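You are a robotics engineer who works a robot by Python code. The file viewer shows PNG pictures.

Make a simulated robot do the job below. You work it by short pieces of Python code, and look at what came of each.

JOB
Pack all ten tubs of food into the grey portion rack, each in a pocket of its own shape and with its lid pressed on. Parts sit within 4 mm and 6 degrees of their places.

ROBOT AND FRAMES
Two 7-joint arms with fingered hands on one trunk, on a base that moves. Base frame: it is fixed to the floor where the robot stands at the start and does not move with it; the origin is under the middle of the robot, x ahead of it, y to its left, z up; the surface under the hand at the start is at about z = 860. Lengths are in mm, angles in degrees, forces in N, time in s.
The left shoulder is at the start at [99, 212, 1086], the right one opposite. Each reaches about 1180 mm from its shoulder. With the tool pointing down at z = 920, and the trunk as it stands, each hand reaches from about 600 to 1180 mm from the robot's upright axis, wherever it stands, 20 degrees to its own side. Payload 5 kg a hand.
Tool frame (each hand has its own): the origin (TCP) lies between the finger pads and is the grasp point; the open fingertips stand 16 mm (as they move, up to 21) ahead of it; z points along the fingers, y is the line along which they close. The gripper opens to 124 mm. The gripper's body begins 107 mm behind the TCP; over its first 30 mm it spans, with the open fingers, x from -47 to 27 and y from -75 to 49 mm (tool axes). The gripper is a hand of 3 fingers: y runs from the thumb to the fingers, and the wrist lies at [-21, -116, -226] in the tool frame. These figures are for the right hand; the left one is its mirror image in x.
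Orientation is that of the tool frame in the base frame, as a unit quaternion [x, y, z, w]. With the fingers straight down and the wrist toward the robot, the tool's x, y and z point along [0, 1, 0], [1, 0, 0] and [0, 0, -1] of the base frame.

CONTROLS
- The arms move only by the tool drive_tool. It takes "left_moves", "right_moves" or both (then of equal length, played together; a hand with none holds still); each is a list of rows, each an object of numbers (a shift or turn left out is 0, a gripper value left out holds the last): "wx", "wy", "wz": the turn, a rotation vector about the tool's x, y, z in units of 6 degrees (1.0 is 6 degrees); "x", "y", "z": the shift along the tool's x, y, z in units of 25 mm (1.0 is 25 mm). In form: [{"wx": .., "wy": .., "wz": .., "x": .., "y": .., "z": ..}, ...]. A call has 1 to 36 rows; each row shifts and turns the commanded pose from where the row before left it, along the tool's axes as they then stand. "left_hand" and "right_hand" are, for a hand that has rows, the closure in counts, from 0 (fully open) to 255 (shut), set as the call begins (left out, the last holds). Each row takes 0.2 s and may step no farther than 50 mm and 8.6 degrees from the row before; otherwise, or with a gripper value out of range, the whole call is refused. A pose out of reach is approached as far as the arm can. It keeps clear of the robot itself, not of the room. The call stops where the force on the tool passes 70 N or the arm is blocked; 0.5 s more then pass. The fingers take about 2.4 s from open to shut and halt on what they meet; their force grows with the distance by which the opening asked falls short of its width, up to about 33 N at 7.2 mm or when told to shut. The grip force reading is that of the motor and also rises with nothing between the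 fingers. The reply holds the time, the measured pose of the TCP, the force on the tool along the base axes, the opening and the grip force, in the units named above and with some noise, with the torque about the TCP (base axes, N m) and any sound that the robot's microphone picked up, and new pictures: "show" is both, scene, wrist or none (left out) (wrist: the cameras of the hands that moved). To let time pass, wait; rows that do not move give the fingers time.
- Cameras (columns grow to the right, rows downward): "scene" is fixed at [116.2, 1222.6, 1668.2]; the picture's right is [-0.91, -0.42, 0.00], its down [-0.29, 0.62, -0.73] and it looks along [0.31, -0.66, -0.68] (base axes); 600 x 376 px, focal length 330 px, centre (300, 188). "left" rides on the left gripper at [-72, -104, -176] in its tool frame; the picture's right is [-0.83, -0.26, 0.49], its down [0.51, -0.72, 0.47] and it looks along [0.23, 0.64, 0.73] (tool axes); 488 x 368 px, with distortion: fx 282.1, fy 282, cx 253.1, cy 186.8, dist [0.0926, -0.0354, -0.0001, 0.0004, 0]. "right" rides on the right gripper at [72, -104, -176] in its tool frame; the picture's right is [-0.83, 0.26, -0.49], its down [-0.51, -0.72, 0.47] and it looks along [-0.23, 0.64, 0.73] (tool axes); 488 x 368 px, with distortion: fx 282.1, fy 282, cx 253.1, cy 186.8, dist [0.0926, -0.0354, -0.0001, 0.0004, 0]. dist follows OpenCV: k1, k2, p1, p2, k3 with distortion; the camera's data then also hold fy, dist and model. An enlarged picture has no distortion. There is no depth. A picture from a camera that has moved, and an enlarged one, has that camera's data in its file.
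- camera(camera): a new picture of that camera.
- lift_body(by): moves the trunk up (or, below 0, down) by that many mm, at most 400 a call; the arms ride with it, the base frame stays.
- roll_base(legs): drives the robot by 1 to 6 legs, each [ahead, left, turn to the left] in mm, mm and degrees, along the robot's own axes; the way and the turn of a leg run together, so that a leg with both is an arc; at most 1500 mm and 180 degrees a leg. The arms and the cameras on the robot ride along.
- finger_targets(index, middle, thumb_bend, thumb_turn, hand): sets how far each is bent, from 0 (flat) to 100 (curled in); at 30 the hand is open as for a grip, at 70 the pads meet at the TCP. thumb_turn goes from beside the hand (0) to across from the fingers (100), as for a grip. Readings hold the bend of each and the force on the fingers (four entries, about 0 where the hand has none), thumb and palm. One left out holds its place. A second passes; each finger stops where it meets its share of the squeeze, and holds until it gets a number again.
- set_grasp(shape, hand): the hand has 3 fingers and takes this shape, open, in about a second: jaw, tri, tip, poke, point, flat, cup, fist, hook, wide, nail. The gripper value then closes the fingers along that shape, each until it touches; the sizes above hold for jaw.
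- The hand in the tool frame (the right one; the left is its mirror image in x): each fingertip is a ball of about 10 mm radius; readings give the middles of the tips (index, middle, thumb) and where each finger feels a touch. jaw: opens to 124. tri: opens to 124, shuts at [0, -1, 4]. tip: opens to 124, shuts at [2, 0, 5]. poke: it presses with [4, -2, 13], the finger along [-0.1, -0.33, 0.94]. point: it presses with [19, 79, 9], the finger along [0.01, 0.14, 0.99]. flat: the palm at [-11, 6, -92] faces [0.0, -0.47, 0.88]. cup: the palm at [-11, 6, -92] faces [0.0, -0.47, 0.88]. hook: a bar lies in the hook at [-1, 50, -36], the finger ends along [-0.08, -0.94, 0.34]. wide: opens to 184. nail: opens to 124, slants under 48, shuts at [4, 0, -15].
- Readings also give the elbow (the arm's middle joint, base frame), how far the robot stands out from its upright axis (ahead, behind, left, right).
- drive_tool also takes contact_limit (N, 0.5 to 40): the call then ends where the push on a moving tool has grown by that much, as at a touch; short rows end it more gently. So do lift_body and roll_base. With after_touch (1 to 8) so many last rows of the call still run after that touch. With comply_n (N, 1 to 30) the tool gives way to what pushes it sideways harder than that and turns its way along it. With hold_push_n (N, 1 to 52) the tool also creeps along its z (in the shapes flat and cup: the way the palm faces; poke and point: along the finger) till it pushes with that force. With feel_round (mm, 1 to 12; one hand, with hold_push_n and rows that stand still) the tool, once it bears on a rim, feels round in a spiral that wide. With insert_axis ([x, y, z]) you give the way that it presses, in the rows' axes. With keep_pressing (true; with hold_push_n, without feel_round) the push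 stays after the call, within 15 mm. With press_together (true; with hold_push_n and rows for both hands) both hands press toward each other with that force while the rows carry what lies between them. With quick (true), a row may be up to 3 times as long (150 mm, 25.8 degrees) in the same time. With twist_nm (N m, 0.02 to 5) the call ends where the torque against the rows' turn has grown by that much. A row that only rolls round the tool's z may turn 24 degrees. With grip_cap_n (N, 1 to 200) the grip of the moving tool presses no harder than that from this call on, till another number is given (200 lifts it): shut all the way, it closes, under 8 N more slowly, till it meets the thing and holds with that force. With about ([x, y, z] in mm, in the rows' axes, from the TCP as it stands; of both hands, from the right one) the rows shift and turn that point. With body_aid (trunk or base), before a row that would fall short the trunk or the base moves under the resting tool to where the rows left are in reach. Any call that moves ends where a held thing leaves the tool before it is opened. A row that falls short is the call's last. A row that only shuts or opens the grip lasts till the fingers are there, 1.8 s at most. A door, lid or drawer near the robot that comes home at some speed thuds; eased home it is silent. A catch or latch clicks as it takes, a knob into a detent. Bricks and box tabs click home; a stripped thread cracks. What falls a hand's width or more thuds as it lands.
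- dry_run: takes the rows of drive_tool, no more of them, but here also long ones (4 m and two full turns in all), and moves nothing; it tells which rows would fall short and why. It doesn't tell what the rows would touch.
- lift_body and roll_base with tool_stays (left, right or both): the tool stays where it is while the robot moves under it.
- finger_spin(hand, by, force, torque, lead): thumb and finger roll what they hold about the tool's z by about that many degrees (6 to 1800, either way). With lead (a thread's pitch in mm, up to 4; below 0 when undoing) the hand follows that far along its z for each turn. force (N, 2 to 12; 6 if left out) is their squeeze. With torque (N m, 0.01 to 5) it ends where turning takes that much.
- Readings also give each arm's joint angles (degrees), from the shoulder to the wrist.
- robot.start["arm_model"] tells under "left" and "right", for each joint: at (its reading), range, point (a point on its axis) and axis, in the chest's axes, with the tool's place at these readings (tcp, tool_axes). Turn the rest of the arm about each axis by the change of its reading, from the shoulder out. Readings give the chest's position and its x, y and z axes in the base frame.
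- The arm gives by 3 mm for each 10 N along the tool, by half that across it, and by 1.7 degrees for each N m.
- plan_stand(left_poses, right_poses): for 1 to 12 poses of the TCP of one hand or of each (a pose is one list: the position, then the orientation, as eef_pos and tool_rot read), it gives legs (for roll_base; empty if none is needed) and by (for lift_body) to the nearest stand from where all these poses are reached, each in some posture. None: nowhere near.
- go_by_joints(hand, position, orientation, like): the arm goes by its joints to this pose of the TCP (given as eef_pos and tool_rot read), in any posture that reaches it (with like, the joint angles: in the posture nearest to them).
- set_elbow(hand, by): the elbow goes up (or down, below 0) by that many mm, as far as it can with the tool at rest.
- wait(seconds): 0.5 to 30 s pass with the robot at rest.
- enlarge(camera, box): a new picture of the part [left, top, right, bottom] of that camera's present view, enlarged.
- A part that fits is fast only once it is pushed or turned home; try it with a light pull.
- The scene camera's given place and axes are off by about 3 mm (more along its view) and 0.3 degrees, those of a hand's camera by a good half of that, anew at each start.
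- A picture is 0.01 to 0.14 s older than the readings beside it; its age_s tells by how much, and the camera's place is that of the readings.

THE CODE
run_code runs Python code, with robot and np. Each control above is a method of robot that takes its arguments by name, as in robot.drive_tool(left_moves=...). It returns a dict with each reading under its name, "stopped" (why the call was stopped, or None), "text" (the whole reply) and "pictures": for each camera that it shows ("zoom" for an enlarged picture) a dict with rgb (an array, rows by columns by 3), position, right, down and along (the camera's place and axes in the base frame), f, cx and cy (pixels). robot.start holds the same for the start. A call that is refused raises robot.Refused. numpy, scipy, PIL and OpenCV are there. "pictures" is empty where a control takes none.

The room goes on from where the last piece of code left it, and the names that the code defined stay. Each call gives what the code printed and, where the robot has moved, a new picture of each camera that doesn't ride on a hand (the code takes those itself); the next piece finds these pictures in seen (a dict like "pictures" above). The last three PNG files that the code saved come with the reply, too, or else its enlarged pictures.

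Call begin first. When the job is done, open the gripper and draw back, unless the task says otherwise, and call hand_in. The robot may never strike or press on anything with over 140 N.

Request:
begin()

```text
The code runs in /workdir/runs/start0.
clock: 0.0
left_eef_pos: [471.8, 561.6, 1079.9]
left_tool_rot: [0.706, 0.708, 0.0, 0.0]
left_contact_force: [-0.3, -0.3, -0.2]
left_torque: [0.01, 0.0, -0.06]
left_grip_width: 124.0
left_grip_force: 0.0
left_shape: jaw
left_bend: [30.0, 30.0, 30.0, 97.0]
left_finger forces: [0.0, 0.1, 0.0, 0.1, 0.0, 0.1]
left_fingertips: [[-8.5, 70.5, 4.0], [15.8, 70.9, 4.7], [-0.1, -72.1, 1.4]]
left_joint angles: [27.6, 70.9, 58.5, 123.1, 84.7, -106.6, 17.1]
left_elbow: [98.4, 673.1, 956.2]
right_eef_pos: [825.0, -24.8, 1122.3]
right_tool_rot: [0.707, 0.707, -0.001, 0.0]
right_contact_force: [0.4, 0.3, -0.2]
right_torque: [0.02, -0.01, -0.01]
right_grip_width: 123.8
right_grip_force: 0.1
right_shape: jaw
right_bend: [30.0, 30.0, 30.0, 97.0]
right_finger forces: [0.1, 0.0, 0.0, 0.1, 0.1, 0.0]
right_fingertips: [[9.2, 71.1, 3.9], [-15.8, 72.7, 5.1], [0.1, -72.7, 2.7]]
right_joint angles: [116.2, 16.0, -40.7, 93.2, 41.3, -115.2, 45.1]
right_elbow: [564.1, -319.6, 1030.1]
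trunk travel left (down, up): [-275.0, 288.0]
robot x, y, heading: [0.1, 1.7, -0.0]
stands out: [921.0, 297.0, 753.0, 411.0]
chest position: [82.4, 0.1, 1097.7]
chest axes: [[0.8074, 0.0, -0.59], [0.0, 1.0, 0.0], [0.59, 0.0, 0.8074]]
at 0 s; pictures: scene
```

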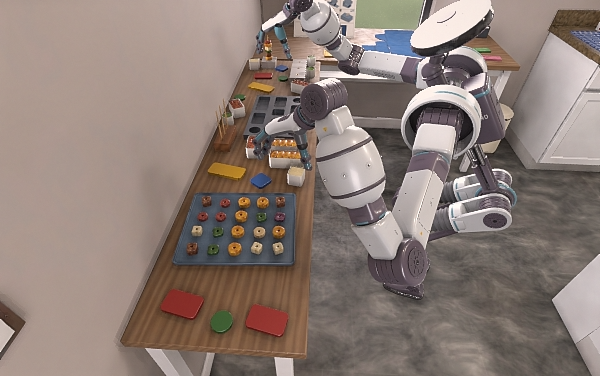

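```python
from PIL import Image
import cv2, json
print(robot.start.keys())
print(robot.start['arm_model'])
def save(p,name,scale=1):
    im=Image.fromarray(p['rgb'].astype(np.uint8))
    if scale!=1: im=im.resize((int(im.width*scale),int(im.height*scale)),Image.LANCZOS)
    im.save(name)
r=robot.enlarge(camera='scene',box=[190,40,350,200]); save(r['pictures']['zoom'],'a.png'); print(r['text'])
print({k:(v if k!='rgb' else v.shape) for k,v in r['pictures']['zoom'].items()})
r=robot.camera(camera='left'); save(r['pictures']['left'],'b.png',2)
print({k:(v if k!='rgb' else v.shape) for k,v in r['pictures']['left'].items()})
r=robot.camera(camera='right'); save(r['pictures']['right'],'c.png',2)
print(r.keys())
```

```text
dict_keys(['stopped', 'text', 'clock', 'left_eef_pos', 'left_tool_rot', 'left_contact_force', 'left_torque', 'left_grip_width', 'left_grip_force', 'left_shape', 'left_bend', 'left_finger forces', 'left_fingertips', 'left_joint angles', 'left_elbow', 'right_eef_pos', 'right_tool_rot', 'right_contact_force', 'right_torque', 'right_grip_width', 'right_grip_force', 'right_shape', 'right_bend', 'right_finger forces', 'right_fingertips', 'right_joint angles', 'right_elbow', 'trunk travel left (down, up)', 'robot x, y, heading', 'stands out', 'chest position', 'chest axes', 'pictures', 'arm_model'])
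{'left': {'at': [27.6, 70.85, 58.53, 123.08, 84.73, -106.6, 17.07], 'range': [[-66.0, 170.0], [-23.0, 147.0], [-147.0, 147.0], [2.0, 144.0], [-164.0, 164.0], [-115.0, 115.0], [-172.0, 172.0]], 'point': [[20.0, 127.9, 0.0], [20.0, 211.7, 0.0], [41.8, 347.3, -41.7], [95.9, 673.7, -104.7], [101.1, 667.9, 40.9], [98.6, 583.4, 329.0], [151.3, 583.4, 313.1]], 'axis': [[0.0, -1.0, 0.0], [0.8862, 0.0, 0.4634], [-0.152, -0.9447, 0.2906], [0.9843, -0.1712, -0.0419], [0.0081, 0.2813, -0.9596], [-0.085, -0.956, -0.2809], [-0.9571, 0.0, 0.2897]], 'slides': [False, False, False, False, False, False, False], 'tcp': [325.2, 562.1, 215.3], 'tool_axes': [[0.0, 1.0, 0.0], [0.8074, 0.0, 0.59], [0.59, 0.0, -0.8074]]}, 'right': {'at': [116.2, 15.99, -40.67, 93.2, 41.3, -115.17, 45.08], 'range': [[-66.0, 170.0], [-23.0, 147.0], [-147.0, 147.0], [2.0, 144.0], [-164.0, 164.0], [-115.0, 115.0], [-172.0, 172.0]], 'point': [[20.0, -128.0, 0.0], [20.0, -211.7, 0.0], [143.8, -251.3, 60.9], [426.4, -321.0, 230.3], [425.7, -239.1, 350.9], [359.1, -46.6, 571.6], [411.8, -46.7, 555.7]], 'axis': [[0.0, -1.0, 0.0], [0.4415, 0.0, -0.8973], [0.8626, -0.2755, 0.4244], [-0.4752, -0.7291, 0.4925], [-0.2216, 0.6409, 0.735], [0.2051, -0.7062, 0.6776], [0.9571, -0.0002, -0.2899]], 'slides': [False, False, False, False, False, False, False], 'tcp': [585.7, -25.3, 457.8], 'tool_axes': [[0.0002, 1.0, 0.0001], [0.8075, -0.0003, 0.5899], [0.5899, 0.0, -0.8075]]}}
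2.35 times; it has an f, cx and cy of its own
{'position': array([ 116.2, 1222.6, 1668.2]), 'right': array([-0.9057, -0.424 ,  0.    ]), 'down': array([-0.2893,  0.618 , -0.731 ]), 'along': array([ 0.3099, -0.662 , -0.6824]), 'f': 776.7, 'cx': 370.5, 'cy': 347.8, 'age_s': 0.07, 'rgb': (376, 600, 3)}
{'position': array([ 367.3,  489.7, 1256.1]), 'right': array([-0.2606, -0.8305, -0.4922]), 'down': array([-0.7217,  0.5063, -0.4721]), 'along': array([ 0.6413,  0.2322, -0.7313]), 'f': 282.1, 'cx': 253.1, 'cy': 186.8, 'fy': 282.0, 'dist': array([ 0.0926, -0.0354, -0.0001,  0.0004,  0.    ]), 'model': 'radial', 'age_s': 0.035, 'rgb': (368, 488, 3)}
dict_keys(['stopped', 'text', 'taken', 'pictures'])
at 0 s; pictures: a.png, b.png, c.png
```

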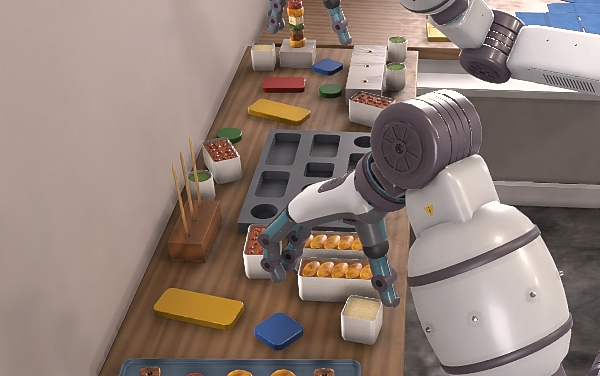

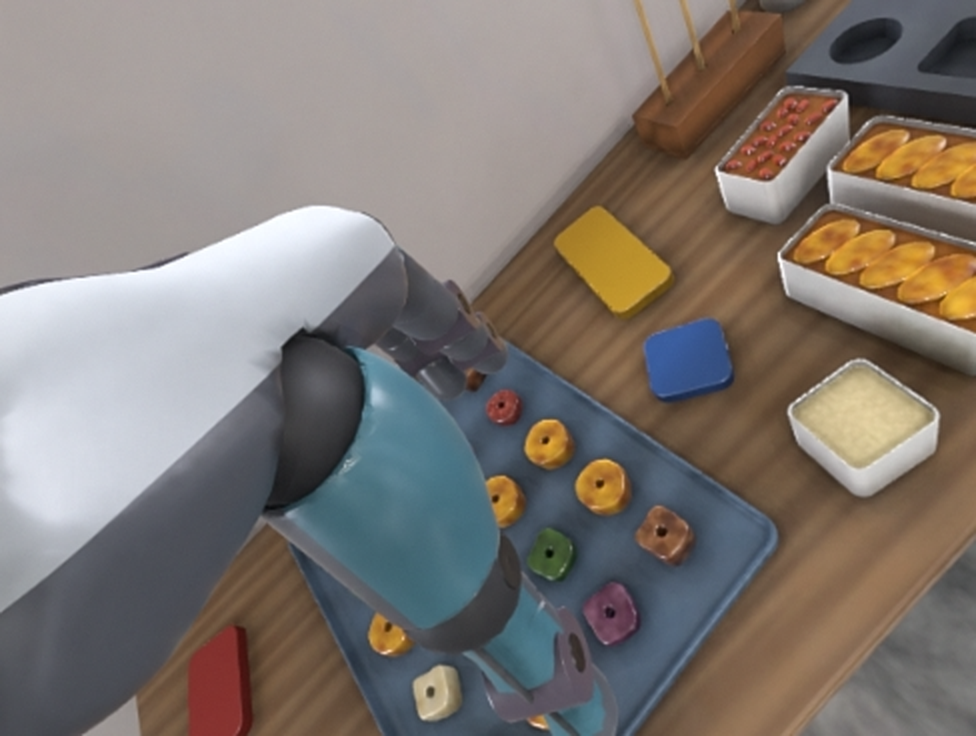

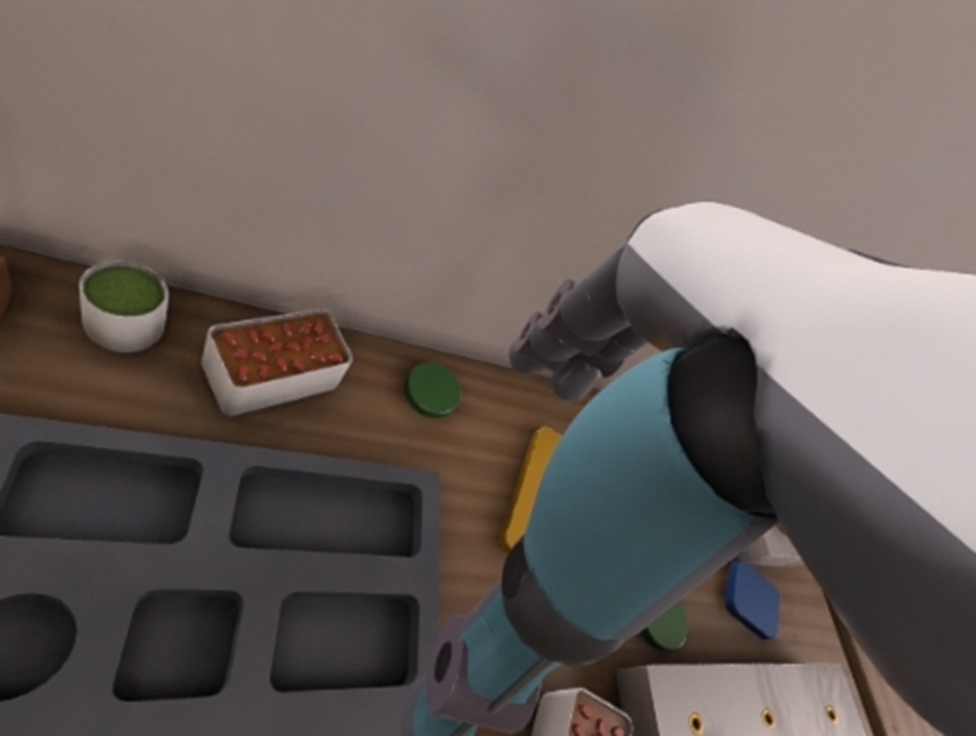

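```python
from scipy.spatial.transform import Rotation as Rot
from PIL import ImageDraw
import time, pickle
np.set_printoptions(precision=1,suppress=True,linewidth=160)
def proj(p,P):
    P=np.asarray(P,float)
    d=P-p['position']
    x=d@p['right']; y=d@p['down']; z=d@p['along']
    z=np.where(z<1,np.nan,z)
    x=x/z;y=y/z
    if 'dist' in p and p['dist'] is not None:
        k1,k2,p1,p2,k3=p['dist']; r2=x*x+y*y
        r2=np.where(r2>1.7,np.nan,r2)
        s=1+k1*r2+k2*r2*r2+k3*r2**3
        x,y=x*s+2*p1*x*y+p2*(r2+2*x*x), y*s+p1*(r2+2*y*y)+2*p2*x*y
    return np.stack([x*p['f']+p['cx'], y*p.get('fy',p['f'])+p['cy']],-1)
def ray(p,u,v):
    x=(u-p['cx'])/p['f']; y=(v-p['cy'])/p.get('fy',p['f'])
    if 'dist' in p and p['dist'] is not None:
        k1,k2,p1,p2,k3=p['dist']; x0,y0=x,y
        for i in range(20):
            r2=x*x+y*y; s=1+k1*r2+k2*r2*r2+k3*r2**3
            x,y=(x0-2*p1*x*y-p2*(r2+2*x*x))/s,(y0-p1*(r2+2*y*y)-2*p2*x*y)/s
    d=x*p['right']+y*p['down']+p['along']
    return d/np.linalg.norm(d)
def bp(p,u,v,z):
    d=ray(p,u,v); return p['position']+d*(z-p['position'][2])/d[2]
def ortho(p,z,x0,x1,y0,y1,s=1.0,grid=50):
    # picture: up=+x, left=+y ; s px per mm
    H=int((x1-x0)*s);W=int((y1-y0)*s)
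    X=x1-(np.arange(H)+.5)/s; Y=y1-(np.arange(W)+.5)/s
    P=np.stack([np.repeat(X[:,None],W,1),np.repeat(Y[None],H,0),np.full((H,W),z)],-1)
    uv=np.nan_to_num(proj(p,P),nan=-100).astype(np.float32)
    im=cv2.remap(p['rgb'].astype(np.uint8),uv[...,0]-0.5*0,uv[...,1]-0.5*0,cv2.INTER_CUBIC)
    im=Image.fromarray(im)
    if grid:
        d=ImageDraw.Draw(im,'RGBA')
        for x in range(int(np.ceil(x0/grid))*grid,int(x1),grid):
            d.line([(0,(x1-x)*s),(W,(x1-x)*s)],fill=(0,255,255,70)); d.text((2,(x1-x)*s),str(x),fill=(255,255,0,255))
        for y in range(int(np.ceil(y0/grid))*grid,int(y1),grid):
            d.line([((y1-y)*s,0),((y1-y)*s,H)],fill=(0,255,255,70)); d.text(((y1-y)*s+2,2),str(y),fill=(255,255,0,255))
    return im
ps=robot.start['pictures']['scene']
z1=robot.enlarge(camera='scene',box=[190,40,350,200])['pictures']['zoom']
z2=robot.enlarge(camera='scene',box=[110,150,350,370])['pictures']['zoom']
z3=robot.enlarge(camera='scene',box=[230,40,330,110])['pictures']['zoom']
ortho(z1,860,300,1100,-600,600,1.1,100).save('a.png')
ortho(z2,860,200,1000,300,1300,1.1,100).save('b.png')
save(z3,'c.png',2)
```

```text
at 0 s; pictures: a.png, b.png, c.png
```

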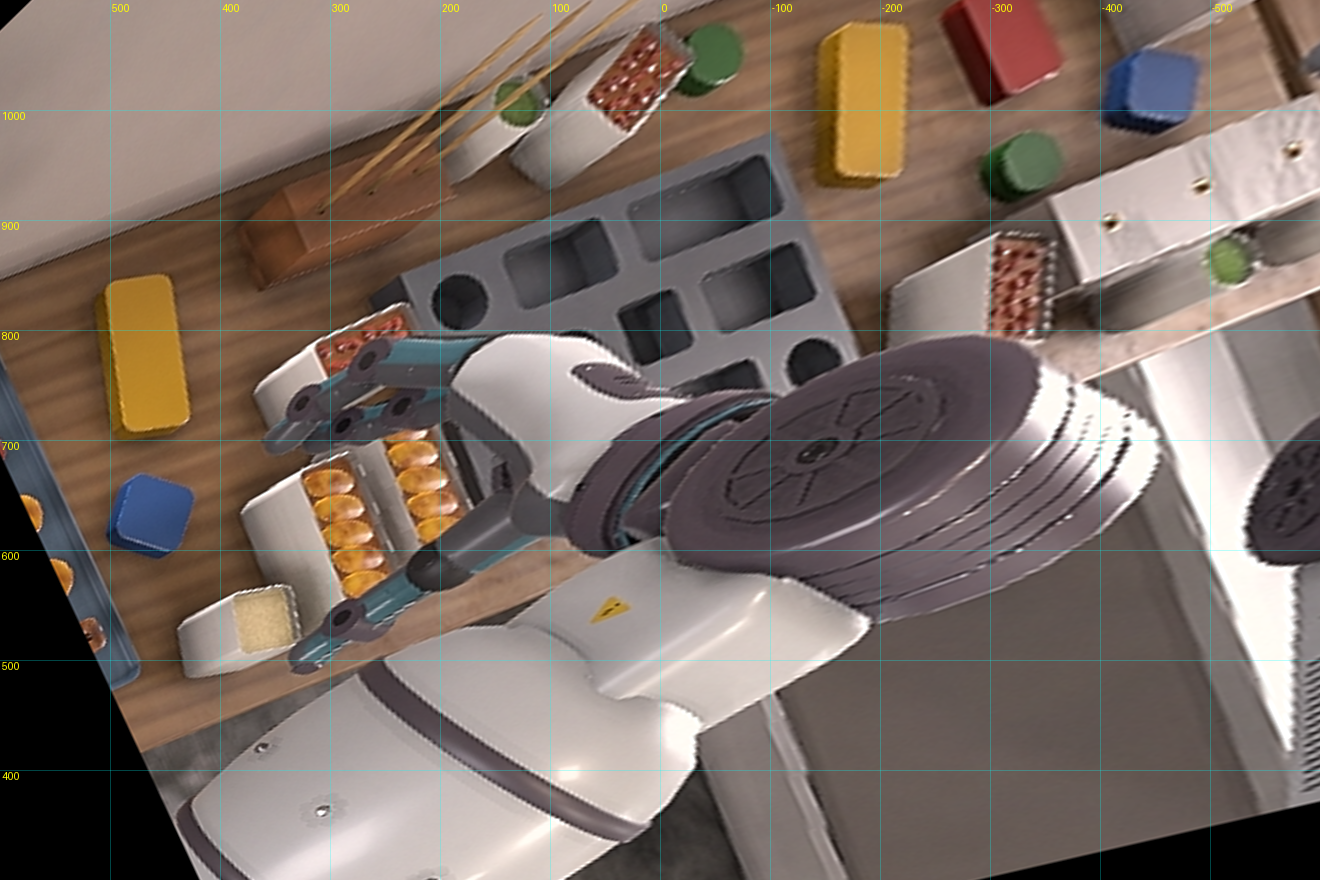

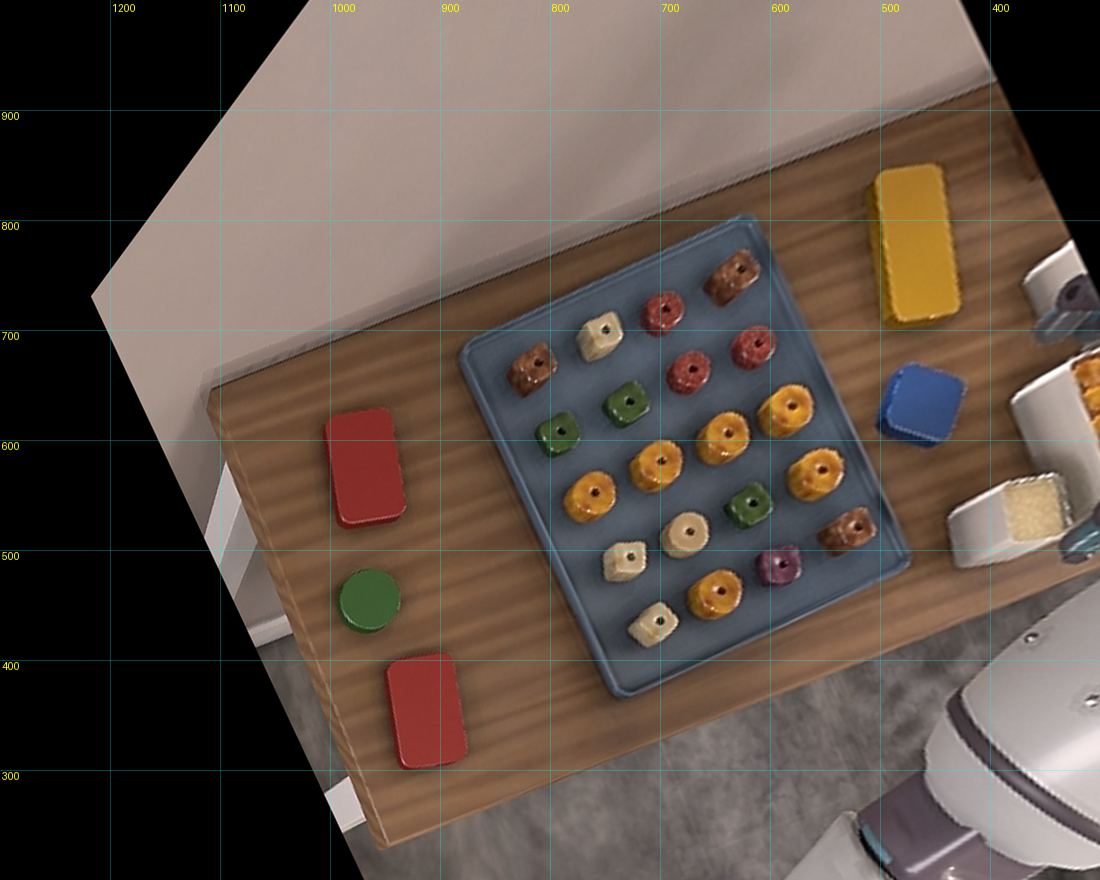

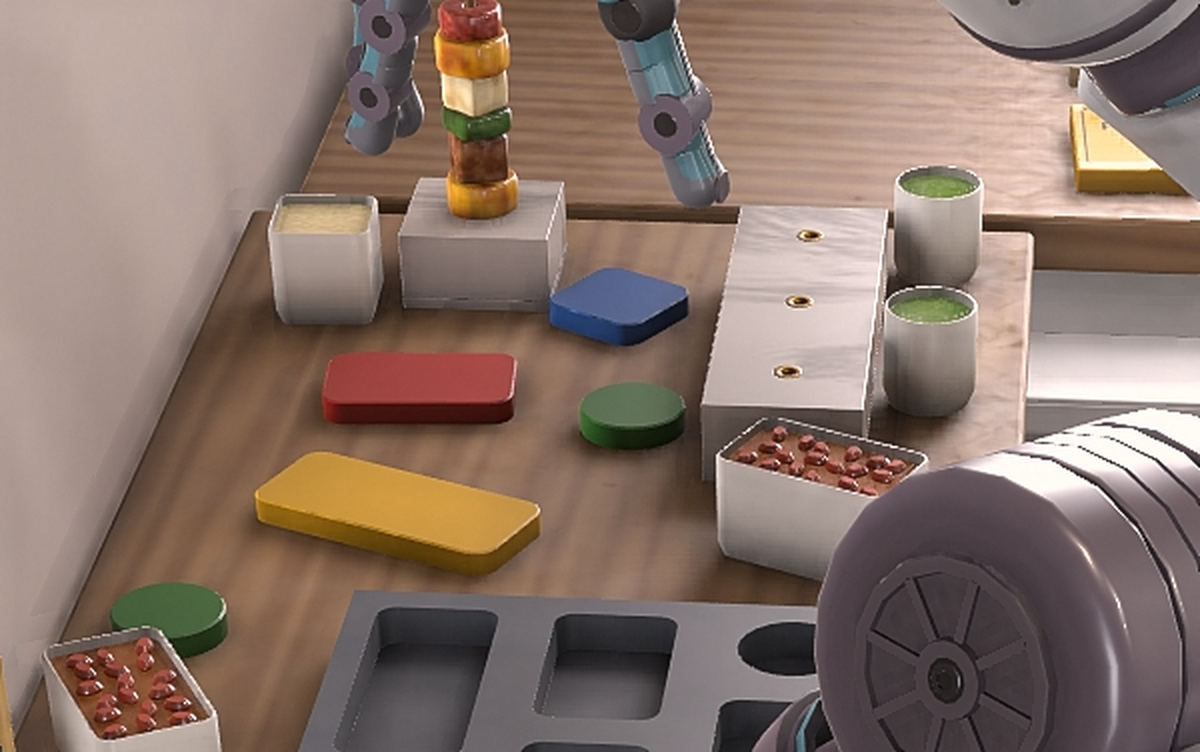

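```python
TH=21.4
RT=Rot.from_euler('z',TH,degrees=True).as_matrix()   # table->base
S=dict(robot.start)
def upd(r):
    for k,v in r.items():
        if k not in('pictures',): S[k]=v
    return r
def toT(p):
    q=dict(p)
    for k in('position','right','down','along'): q[k]=RT.T@np.asarray(p[k],float)
    # re-orthonormalise
    M=np.stack([q['right'],q['down'],q['along']],1); U,_,V=np.linalg.svd(M); M=U@V
    q['right'],q['down'],q['along']=M[:,0],M[:,1],M[:,2]
    return q
def pose(h):
    return RT.T@np.array(S[h+'_eef_pos'],float), RT.T@Rot.from_quat(S[h+'_tool_rot']).as_matrix()
R0=np.array([[0,1,0],[1,0,0],[0,0,-1.]]).T
def Rd(yaw=0,pitch=0,roll=0):
    # yaw about vertical; pitch>0: fingers swing back toward wrist side (camera looks steeper)
    return Rot.from_euler('z',yaw,degrees=True).as_matrix()@Rot.from_euler('y',pitch,degrees=True).as_matrix()@Rot.from_euler('x',roll,degrees=True).as_matrix()@R0
def ypr(R):
    return Rot.from_matrix(R@R0.T).as_euler('ZYX',degrees=True)
def mkrows(p,R,wps,step=40,ang=7.5):
    rows=[]
    for wp in wps:
        q,Q=np.asarray(wp[0],float),wp[1]
        st=wp[2] if len(wp)>2 else step
        if Q is None: Q=R
        rv=Rot.from_matrix(R.T@Q).as_rotvec()
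        n=int(max(1,np.ceil(np.linalg.norm(q-p)/st-1e-6),np.ceil(np.degrees(np.linalg.norm(rv))/ang-1e-6)))
        dR=Rot.from_rotvec(rv/n).as_matrix(); dp=(q-p)/n
        for i in range(n):
            d=R.T@dp/25; w=np.degrees(rv/n)/6
            rows.append(dict(x=float(d[0]),y=float(d[1]),z=float(d[2]),wx=float(w[0]),wy=float(w[1]),wz=float(w[2])))
            R=R@dR
        p=q
    return rows
def st(h):
    p,R=pose(h)
    print(h,'p',p,'ypr',ypr(R),'F',RT.T@np.array(S[h+'_contact_force']),'w',S[h+'_grip_width'],'gf',S[h+'_grip_force'],'J',np.round(S[h+'_joint angles']).astype(int),'elb',RT.T@np.array(S[h+'_elbow']))
def drive(h,rows,grip=None,quiet=False,**kw):
    a={h+'_moves':rows}
    if grip is not None: a[h+'_hand']=int(round(grip))
    r=upd(robot.drive_tool(**a,**kw))
    if r['stopped']: print('STOPPED:',r['stopped'])
    ex=[l for l in r['text'].split('\n') if not any(l.startswith(k+':') for k in r.keys())]
    if ex and not quiet: print('  txt:',' | '.join(ex))
    return r
def go(h,wps,step=40,ang=7.5,grip=None,**kw):
    p,R=pose(h)
    rows=mkrows(p,R,wps,step,ang)
    for i in range(0,len(rows),36):
        r=drive(h,rows[i:i+36],grip,**kw)
        if r['stopped']: break
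    return r
def dry(h,wps):
    p,R=pose(h)
    rows=mkrows(p,R,wps,3000,170)
    r=robot.dry_run(**{h+'_moves':rows}); return r['text']
def cam(c): return toT(robot.camera(camera=c)['pictures'][c])
def zoom(c,box): return toT(robot.enlarge(camera=c,box=[int(b) for b in box])['pictures']['zoom'])
r=upd(robot.lift_body(by=120)); print(r['text'])
st('left');st('right')
print(dry('right',[((700,-330,1240),Rd(0,15))]))
print(dry('left',[((600,250,1240),Rd(0,15))]))
```

```text
clock: 2.1
left_eef_pos: [473.9, 562.9, 1198.6]
left_tool_rot: [0.706, 0.708, -0.002, 0.0]
left_contact_force: [0.1, 0.0, 0.8]
left_torque: [0.0, -0.01, 0.0]
left_grip_width: 124.0
left_grip_force: 0.0
left_shape: jaw
left_bend: [30.0, 30.0, 30.0, 97.0]
left_finger forces: [0.0, 0.0, 0.0, 0.0, 0.0, 0.1]
left_fingertips: [[-8.5, 70.5, 4.0], [15.8, 70.9, 4.7], [-0.1, -72.1, 1.4]]
left_joint angles: [32.0, 70.8, 48.7, 121.1, 82.5, -108.3, 17.0]
left_elbow: [107.9, 671.3, 1068.9]
right_eef_pos: [826.4, -24.4, 1242.0]
right_tool_rot: [0.707, 0.707, -0.001, -0.002]
right_contact_force: [0.0, 0.0, -0.5]
right_torque: [0.01, 0.01, 0.01]
right_grip_width: 123.5
right_grip_force: 0.0
right_shape: jaw
right_bend: [30.0, 30.0, 30.0, 97.0]
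right_finger forces: [0.2, 0.0, 0.1, 0.0, 0.0, 0.0]
right_fingertips: [[9.2, 71.1, 3.9], [-15.8, 72.7, 5.1], [0.1, -72.7, 2.7]]
right_joint angles: [109.5, 13.2, -37.7, 89.4, 37.2, -115.2, 41.0]
right_elbow: [546.3, -299.3, 1141.5]
trunk travel left (down, up): [-395.0, 168.0]
robot x, y, heading: [0.2, 1.7, -0.0]
stands out: [922.0, 272.0, 754.0, 389.0]
chest position: [62.8, -0.1, 1209.6]
chest axes: [[0.8657, -0.0001, -0.5006], [0.0, 1.0, -0.0002], [0.5006, 0.0001, 0.8657]]
left p [ 646.6  351.2 1198.6] ypr [-21.2   0.2  -0.2] F [ 0.1 -0.   0.8] w 124.0 gf 0.0 J [  32   71   49  121   82 -108   17] elb [ 345.4  585.6 1068.9]
right p [ 760.5 -324.3 1242. ] ypr [-21.4   0.2   0.1] F [ 0.   0.  -0.5] w 123.5 gf 0.0 J [ 110   13  -38   89   37 -115   41] elb [ 399.4 -478.  1141.5]
every row is in reach
right fingertips at the last pose, as now bent (base frame): [[831.0, -20.0, 1218.0], [841.0, -43.0, 1217.0], [706.0, -78.0, 1256.0]]
every row is in reach
left fingertips at the last pose, as now bent (base frame): [[532.0, 467.0, 1219.0], [522.0, 490.0, 1218.0], [400.0, 425.0, 1258.0]]
at 2 s; pictures: scene
```

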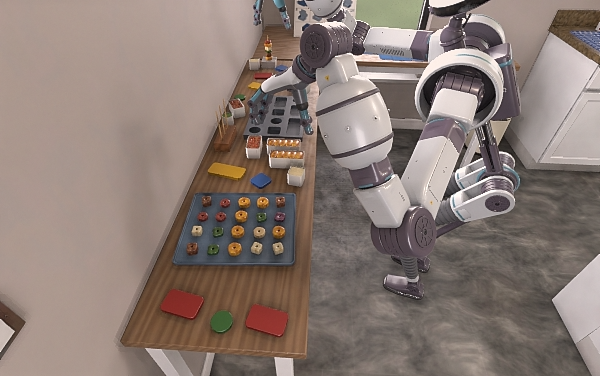

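```python
r=upd(robot.roll_base(legs=[[0,0,21.4]])); print(r['stopped'],r['robot x, y, heading'],r['stands out'])
st('left');st('right')
r=go('right',[((640,-330,1200),Rd(0,15))]); st('right')
pr=cam('right'); save(pr,'a.png',2)
pl=cam('left'); save(pl,'b.png',2)
ortho(pr,890,500,1050,-550,100,1.8,50).save('c.png')
```

```text
None [-2.4, -2.4, 21.8] [922.0, 272.0, 753.0, 390.0]
left p [ 470.5  562.6 1200.5] ypr [ 0.4 -0.1 -0.1] F [ 0.2 -0.3  0. ] w 123.3 gf 0.2 J [  32   71   49  121   83 -108   17] elb [ 104.9  674.2 1067.8]
right p [ 826.   -21.  1241.9] ypr [0.4 0.2 0. ] F [-0.   0.8  0.1] w 123.5 gf 0.0 J [ 110   13  -38   89   37 -115   41] elb [ 548.7 -297.3 1143.6]
right p [ 638.4 -329.  1199.9] ypr [ 0.  14.6  0. ] F [-0.3 -0.6  0.2] w 123.6 gf 0.0 J [ 118   63  -56  112   85 -106   45] elb [ 325.9 -626.6 1213.6]
at 6 s; pictures: scene, a.png, b.png, c.png
```

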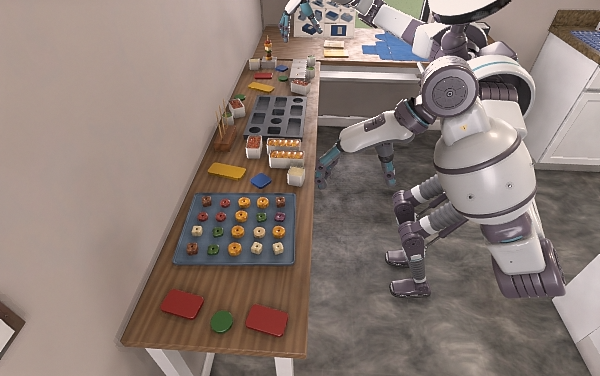

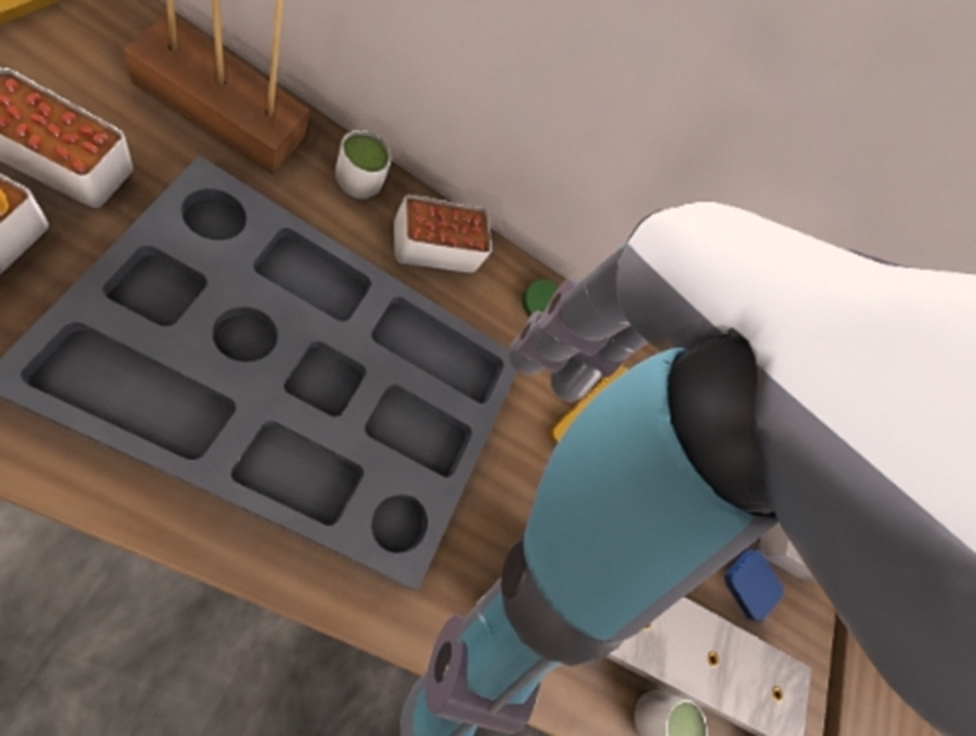

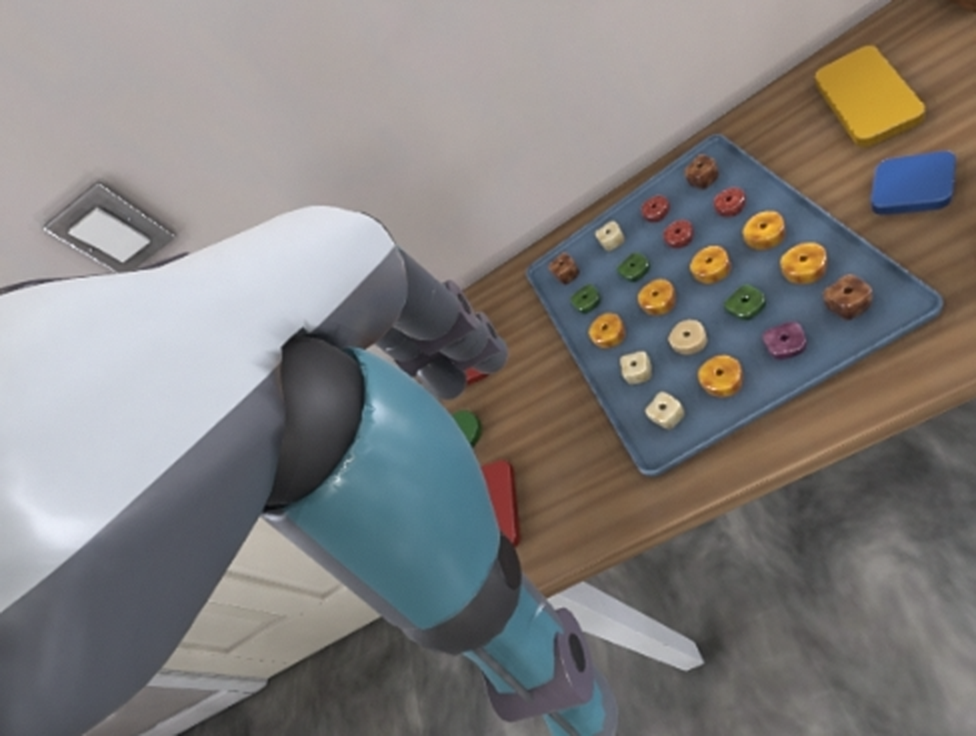

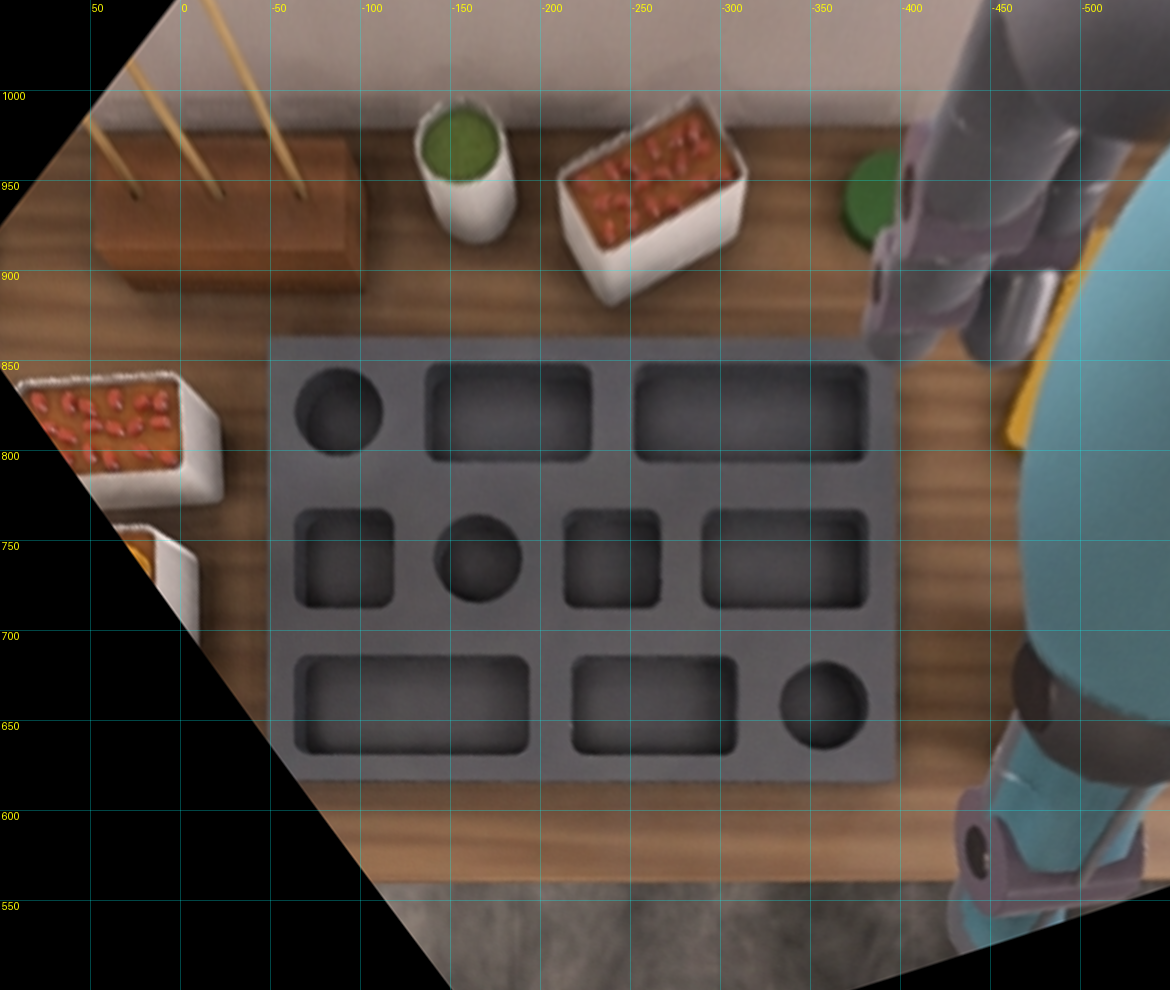

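```python
def campose(c):
    return cam(c)
def look(c,P,half,base=None,zr=30):
    b=base if base is not None else cam(c)
    P=np.asarray(P,float)
    hx,hy=(half,half) if np.isscalar(half) else half
    pts=np.array([P+[a*hx,bb*hy,cc*zr] for a in(-1,1) for bb in(-1,1) for cc in(-1,0)])
    uv=proj(b,pts); H,W=b['rgb'].shape[:2]
    lo=np.nanmin(uv,0);hi=np.nanmax(uv,0); c0=(lo+hi)/2
    w=max(hi[0]-lo[0],(hi[1]-lo[1])*W/H,W/6); w=min(w,W); h=w*H/W
    l=np.clip(c0[0]-w/2,0,W-w); t=np.clip(c0[1]-h/2,0,H-h)
    return zoom(c,[l,t,l+w,t+h])
def tile(ims,n=2):
    ims=[i if isinstance(i,Image.Image) else Image.fromarray(i['rgb'].astype(np.uint8)) for i in ims]
    w=max(i.width for i in ims);h=max(i.height for i in ims)
    o=Image.new('RGB',(w*n,h*((len(ims)+n-1)//n)))
    for k,i in enumerate(ims): o.paste(i,((k%n)*w,(k//n)*h))
    return o
sc=cam('scene')
zs1=zoom('scene',[225,85,325,148]); save(zs1,'a.png',2)
zs2=zoom('scene',[225,130,325,193]); save(zs2,'b.png',2)
zp=zoom('scene',[280,0,420,70]); save(zp,'c.png',2)
print({k:v for k,v in zs1.items() if k!='rgb'})
```

```text
{'position': array([ 554.3, 1095.9, 1668.2]), 'right': array([-1. , -0.1, -0. ]), 'down': array([-0. ,  0.7, -0.7]), 'along': array([ 0. , -0.7, -0.7]), 'f': 1972.6, 'cx': 449.2, 'cy': 614.7, 'age_s': 0.108}
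at 6 s; pictures: a.png, b.png, c.png
```

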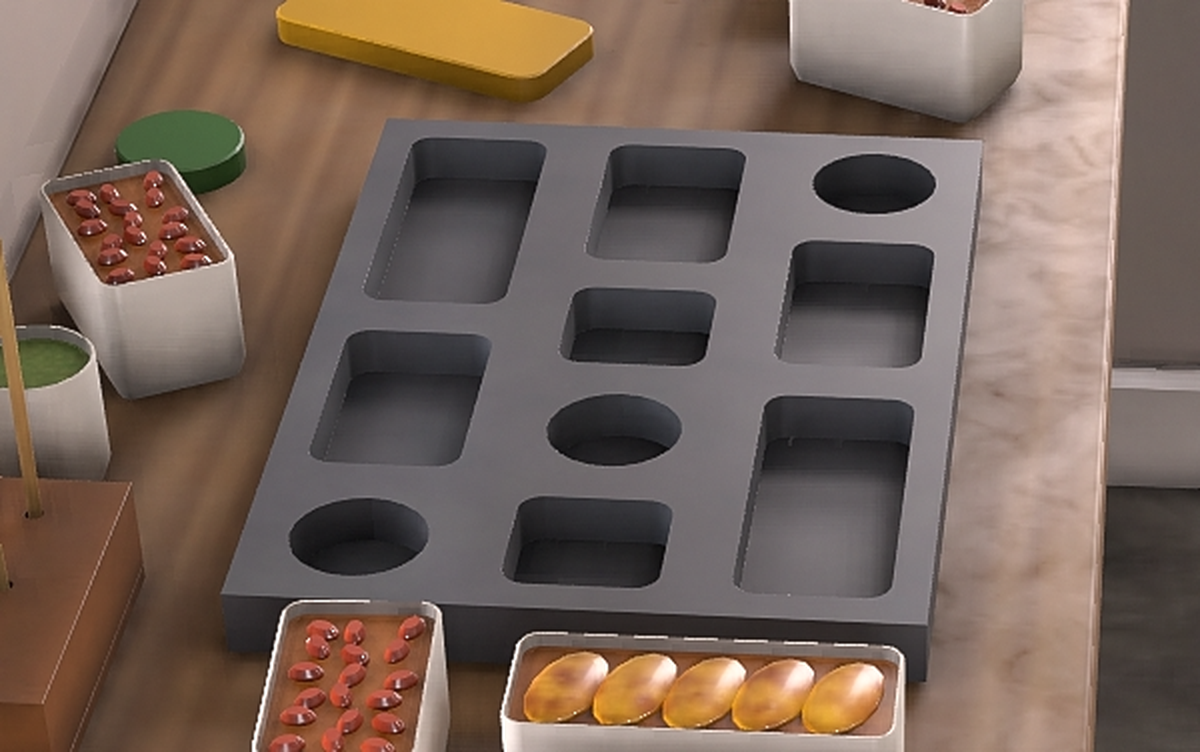

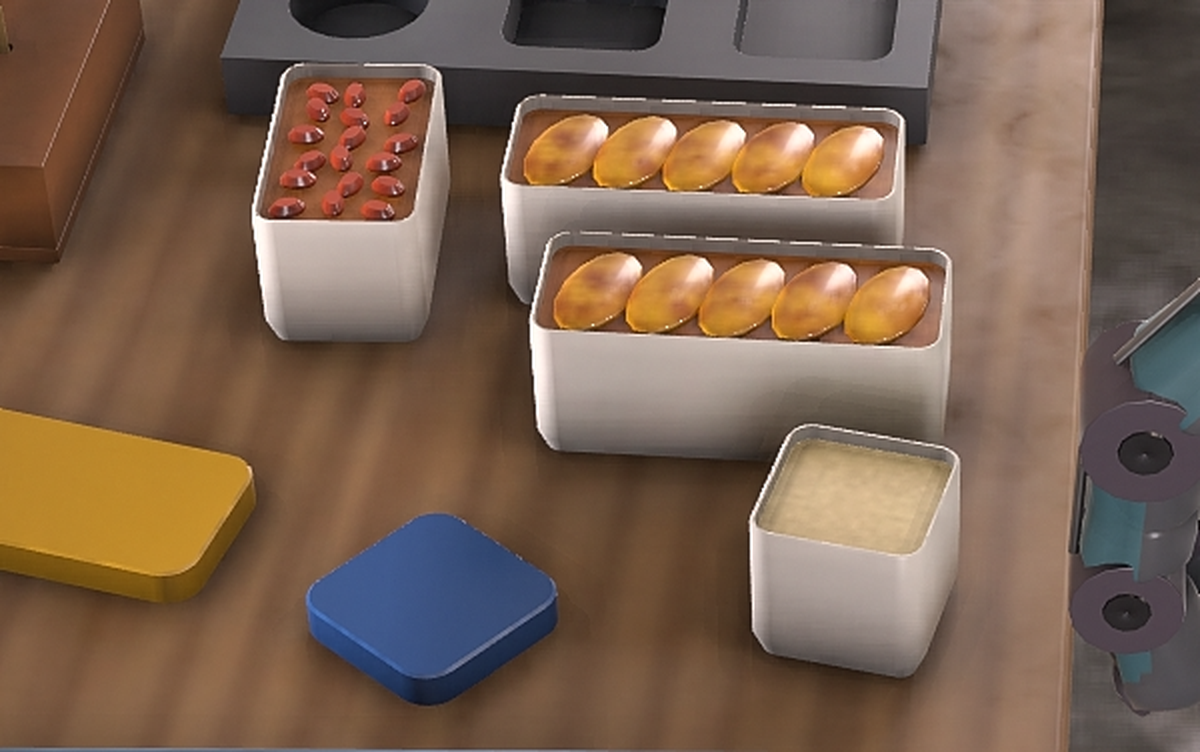

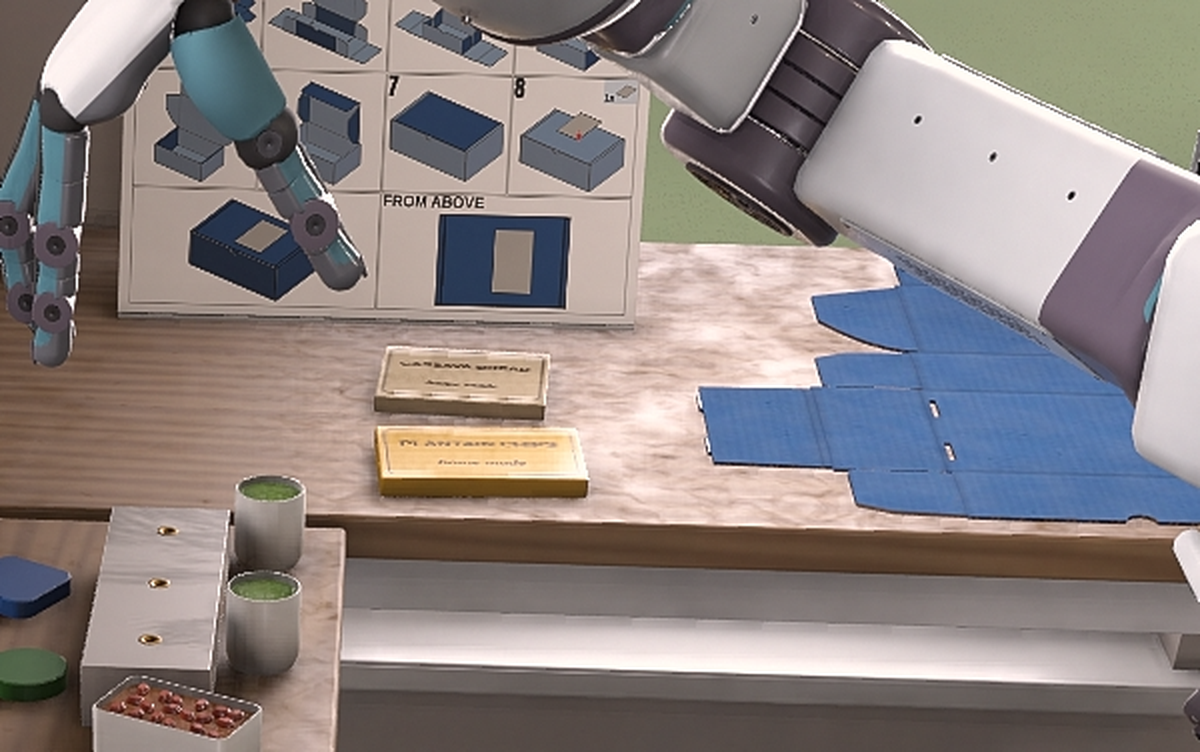

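```python
def mosaic(c,n=3,region=None):
    b=cam(c); H,W=b['rgb'].shape[:2]
    if region is None: region=[0,0,W,H]
    tw,th=W/n,H/n
    nx=int(np.ceil((region[2]-region[0]-tw)/(tw*0.88)-1e-6))+1; ny=int(np.ceil((region[3]-region[1]-th)/(th*0.88)-1e-6))+1
    f=b['f']*n; cx=(b['cx']-region[0])*n; cy=(b['cy']-region[1])*n
    OW=int((region[2]-region[0])*n); OH=int((region[3]-region[1])*n)
    acc=np.zeros((OH,OW,3),np.float32); wt=np.zeros((OH,OW),np.float32)
    poss=[];Ms=[]
    for l in np.linspace(region[0],max(region[0],region[2]-tw),max(nx,1)):
        for t in np.linspace(region[1],max(region[1],region[3]-th),max(ny,1)):
            l2=min(l,W-tw);t2=min(t,H-th)
            z=zoom(c,[l2,t2,l2+tw,t2+th]); s=f/z['f']
            A=np.array([[s,0,cx-s*z['cx']+(s-1)*0.0],[0,s,cy-s*z['cy']]],np.float32)
            h,w=z['rgb'].shape[:2]
            m=np.minimum(np.minimum(np.arange(h),np.arange(h)[::-1])[:,None],np.minimum(np.arange(w),np.arange(w)[::-1])[None]).astype(np.float32)
            m=np.clip(m-1,0,25)
            wm=cv2.warpAffine(m,A,(OW,OH)); acc+=cv2.warpAffine(z['rgb'].astype(np.float32),A,(OW,OH),flags=cv2.INTER_CUBIC)*wm[...,None]; wt+=wm
            poss.append(z['position']);Ms.append(np.stack([z['right'],z['down'],z['along']],1))
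    M=np.mean(Ms,0);U,_,V=np.linalg.svd(M);M=U@V
    return dict(rgb=np.clip(acc/np.maximum(wt,1e-3)[...,None],0,255).astype(np.uint8),position=np.mean(poss,0),right=M[:,0],down=M[:,1],along=M[:,2],f=f,cx=cx,cy=cy,sd=np.std(poss,0))
V={}
t0=time.time()
V['r1']=mosaic('right',3); print(time.time()-t0,V['r1']['sd'])
save(V['r1'],'a.png')
r=go('right',[((640,-200,1150),Rd(0,15))]); st('right')
V['r2']=mosaic('right',3); save(V['r2'],'b.png')
r=go('right',[((640,-480,1150),Rd(0,15))]); st('right')
V['r3']=mosaic('right',3); save(V['r3'],'c.png')
```

```text
12.176456212997437 [0. 0. 0.]
right p [ 640.3 -200.  1150.3] ypr [-0.3 14.9  0.1] F [-0.1 -0.1 -0.4] w 123.6 gf 0.0 J [ 122   54  -65  116   83 -103   60] elb [ 393.8 -574.2 1219.7]
right p [ 641.9 -479.3 1150.2] ypr [-0.1 15.3 -0. ] F [-0.1  0.3 -0.3] w 123.6 gf 0.0 J [118  77 -63 105  86 -96  27] elb [ 226.9 -668.9 1208.2]
at 10 s; pictures: scene, a.png, b.png, c.png
```

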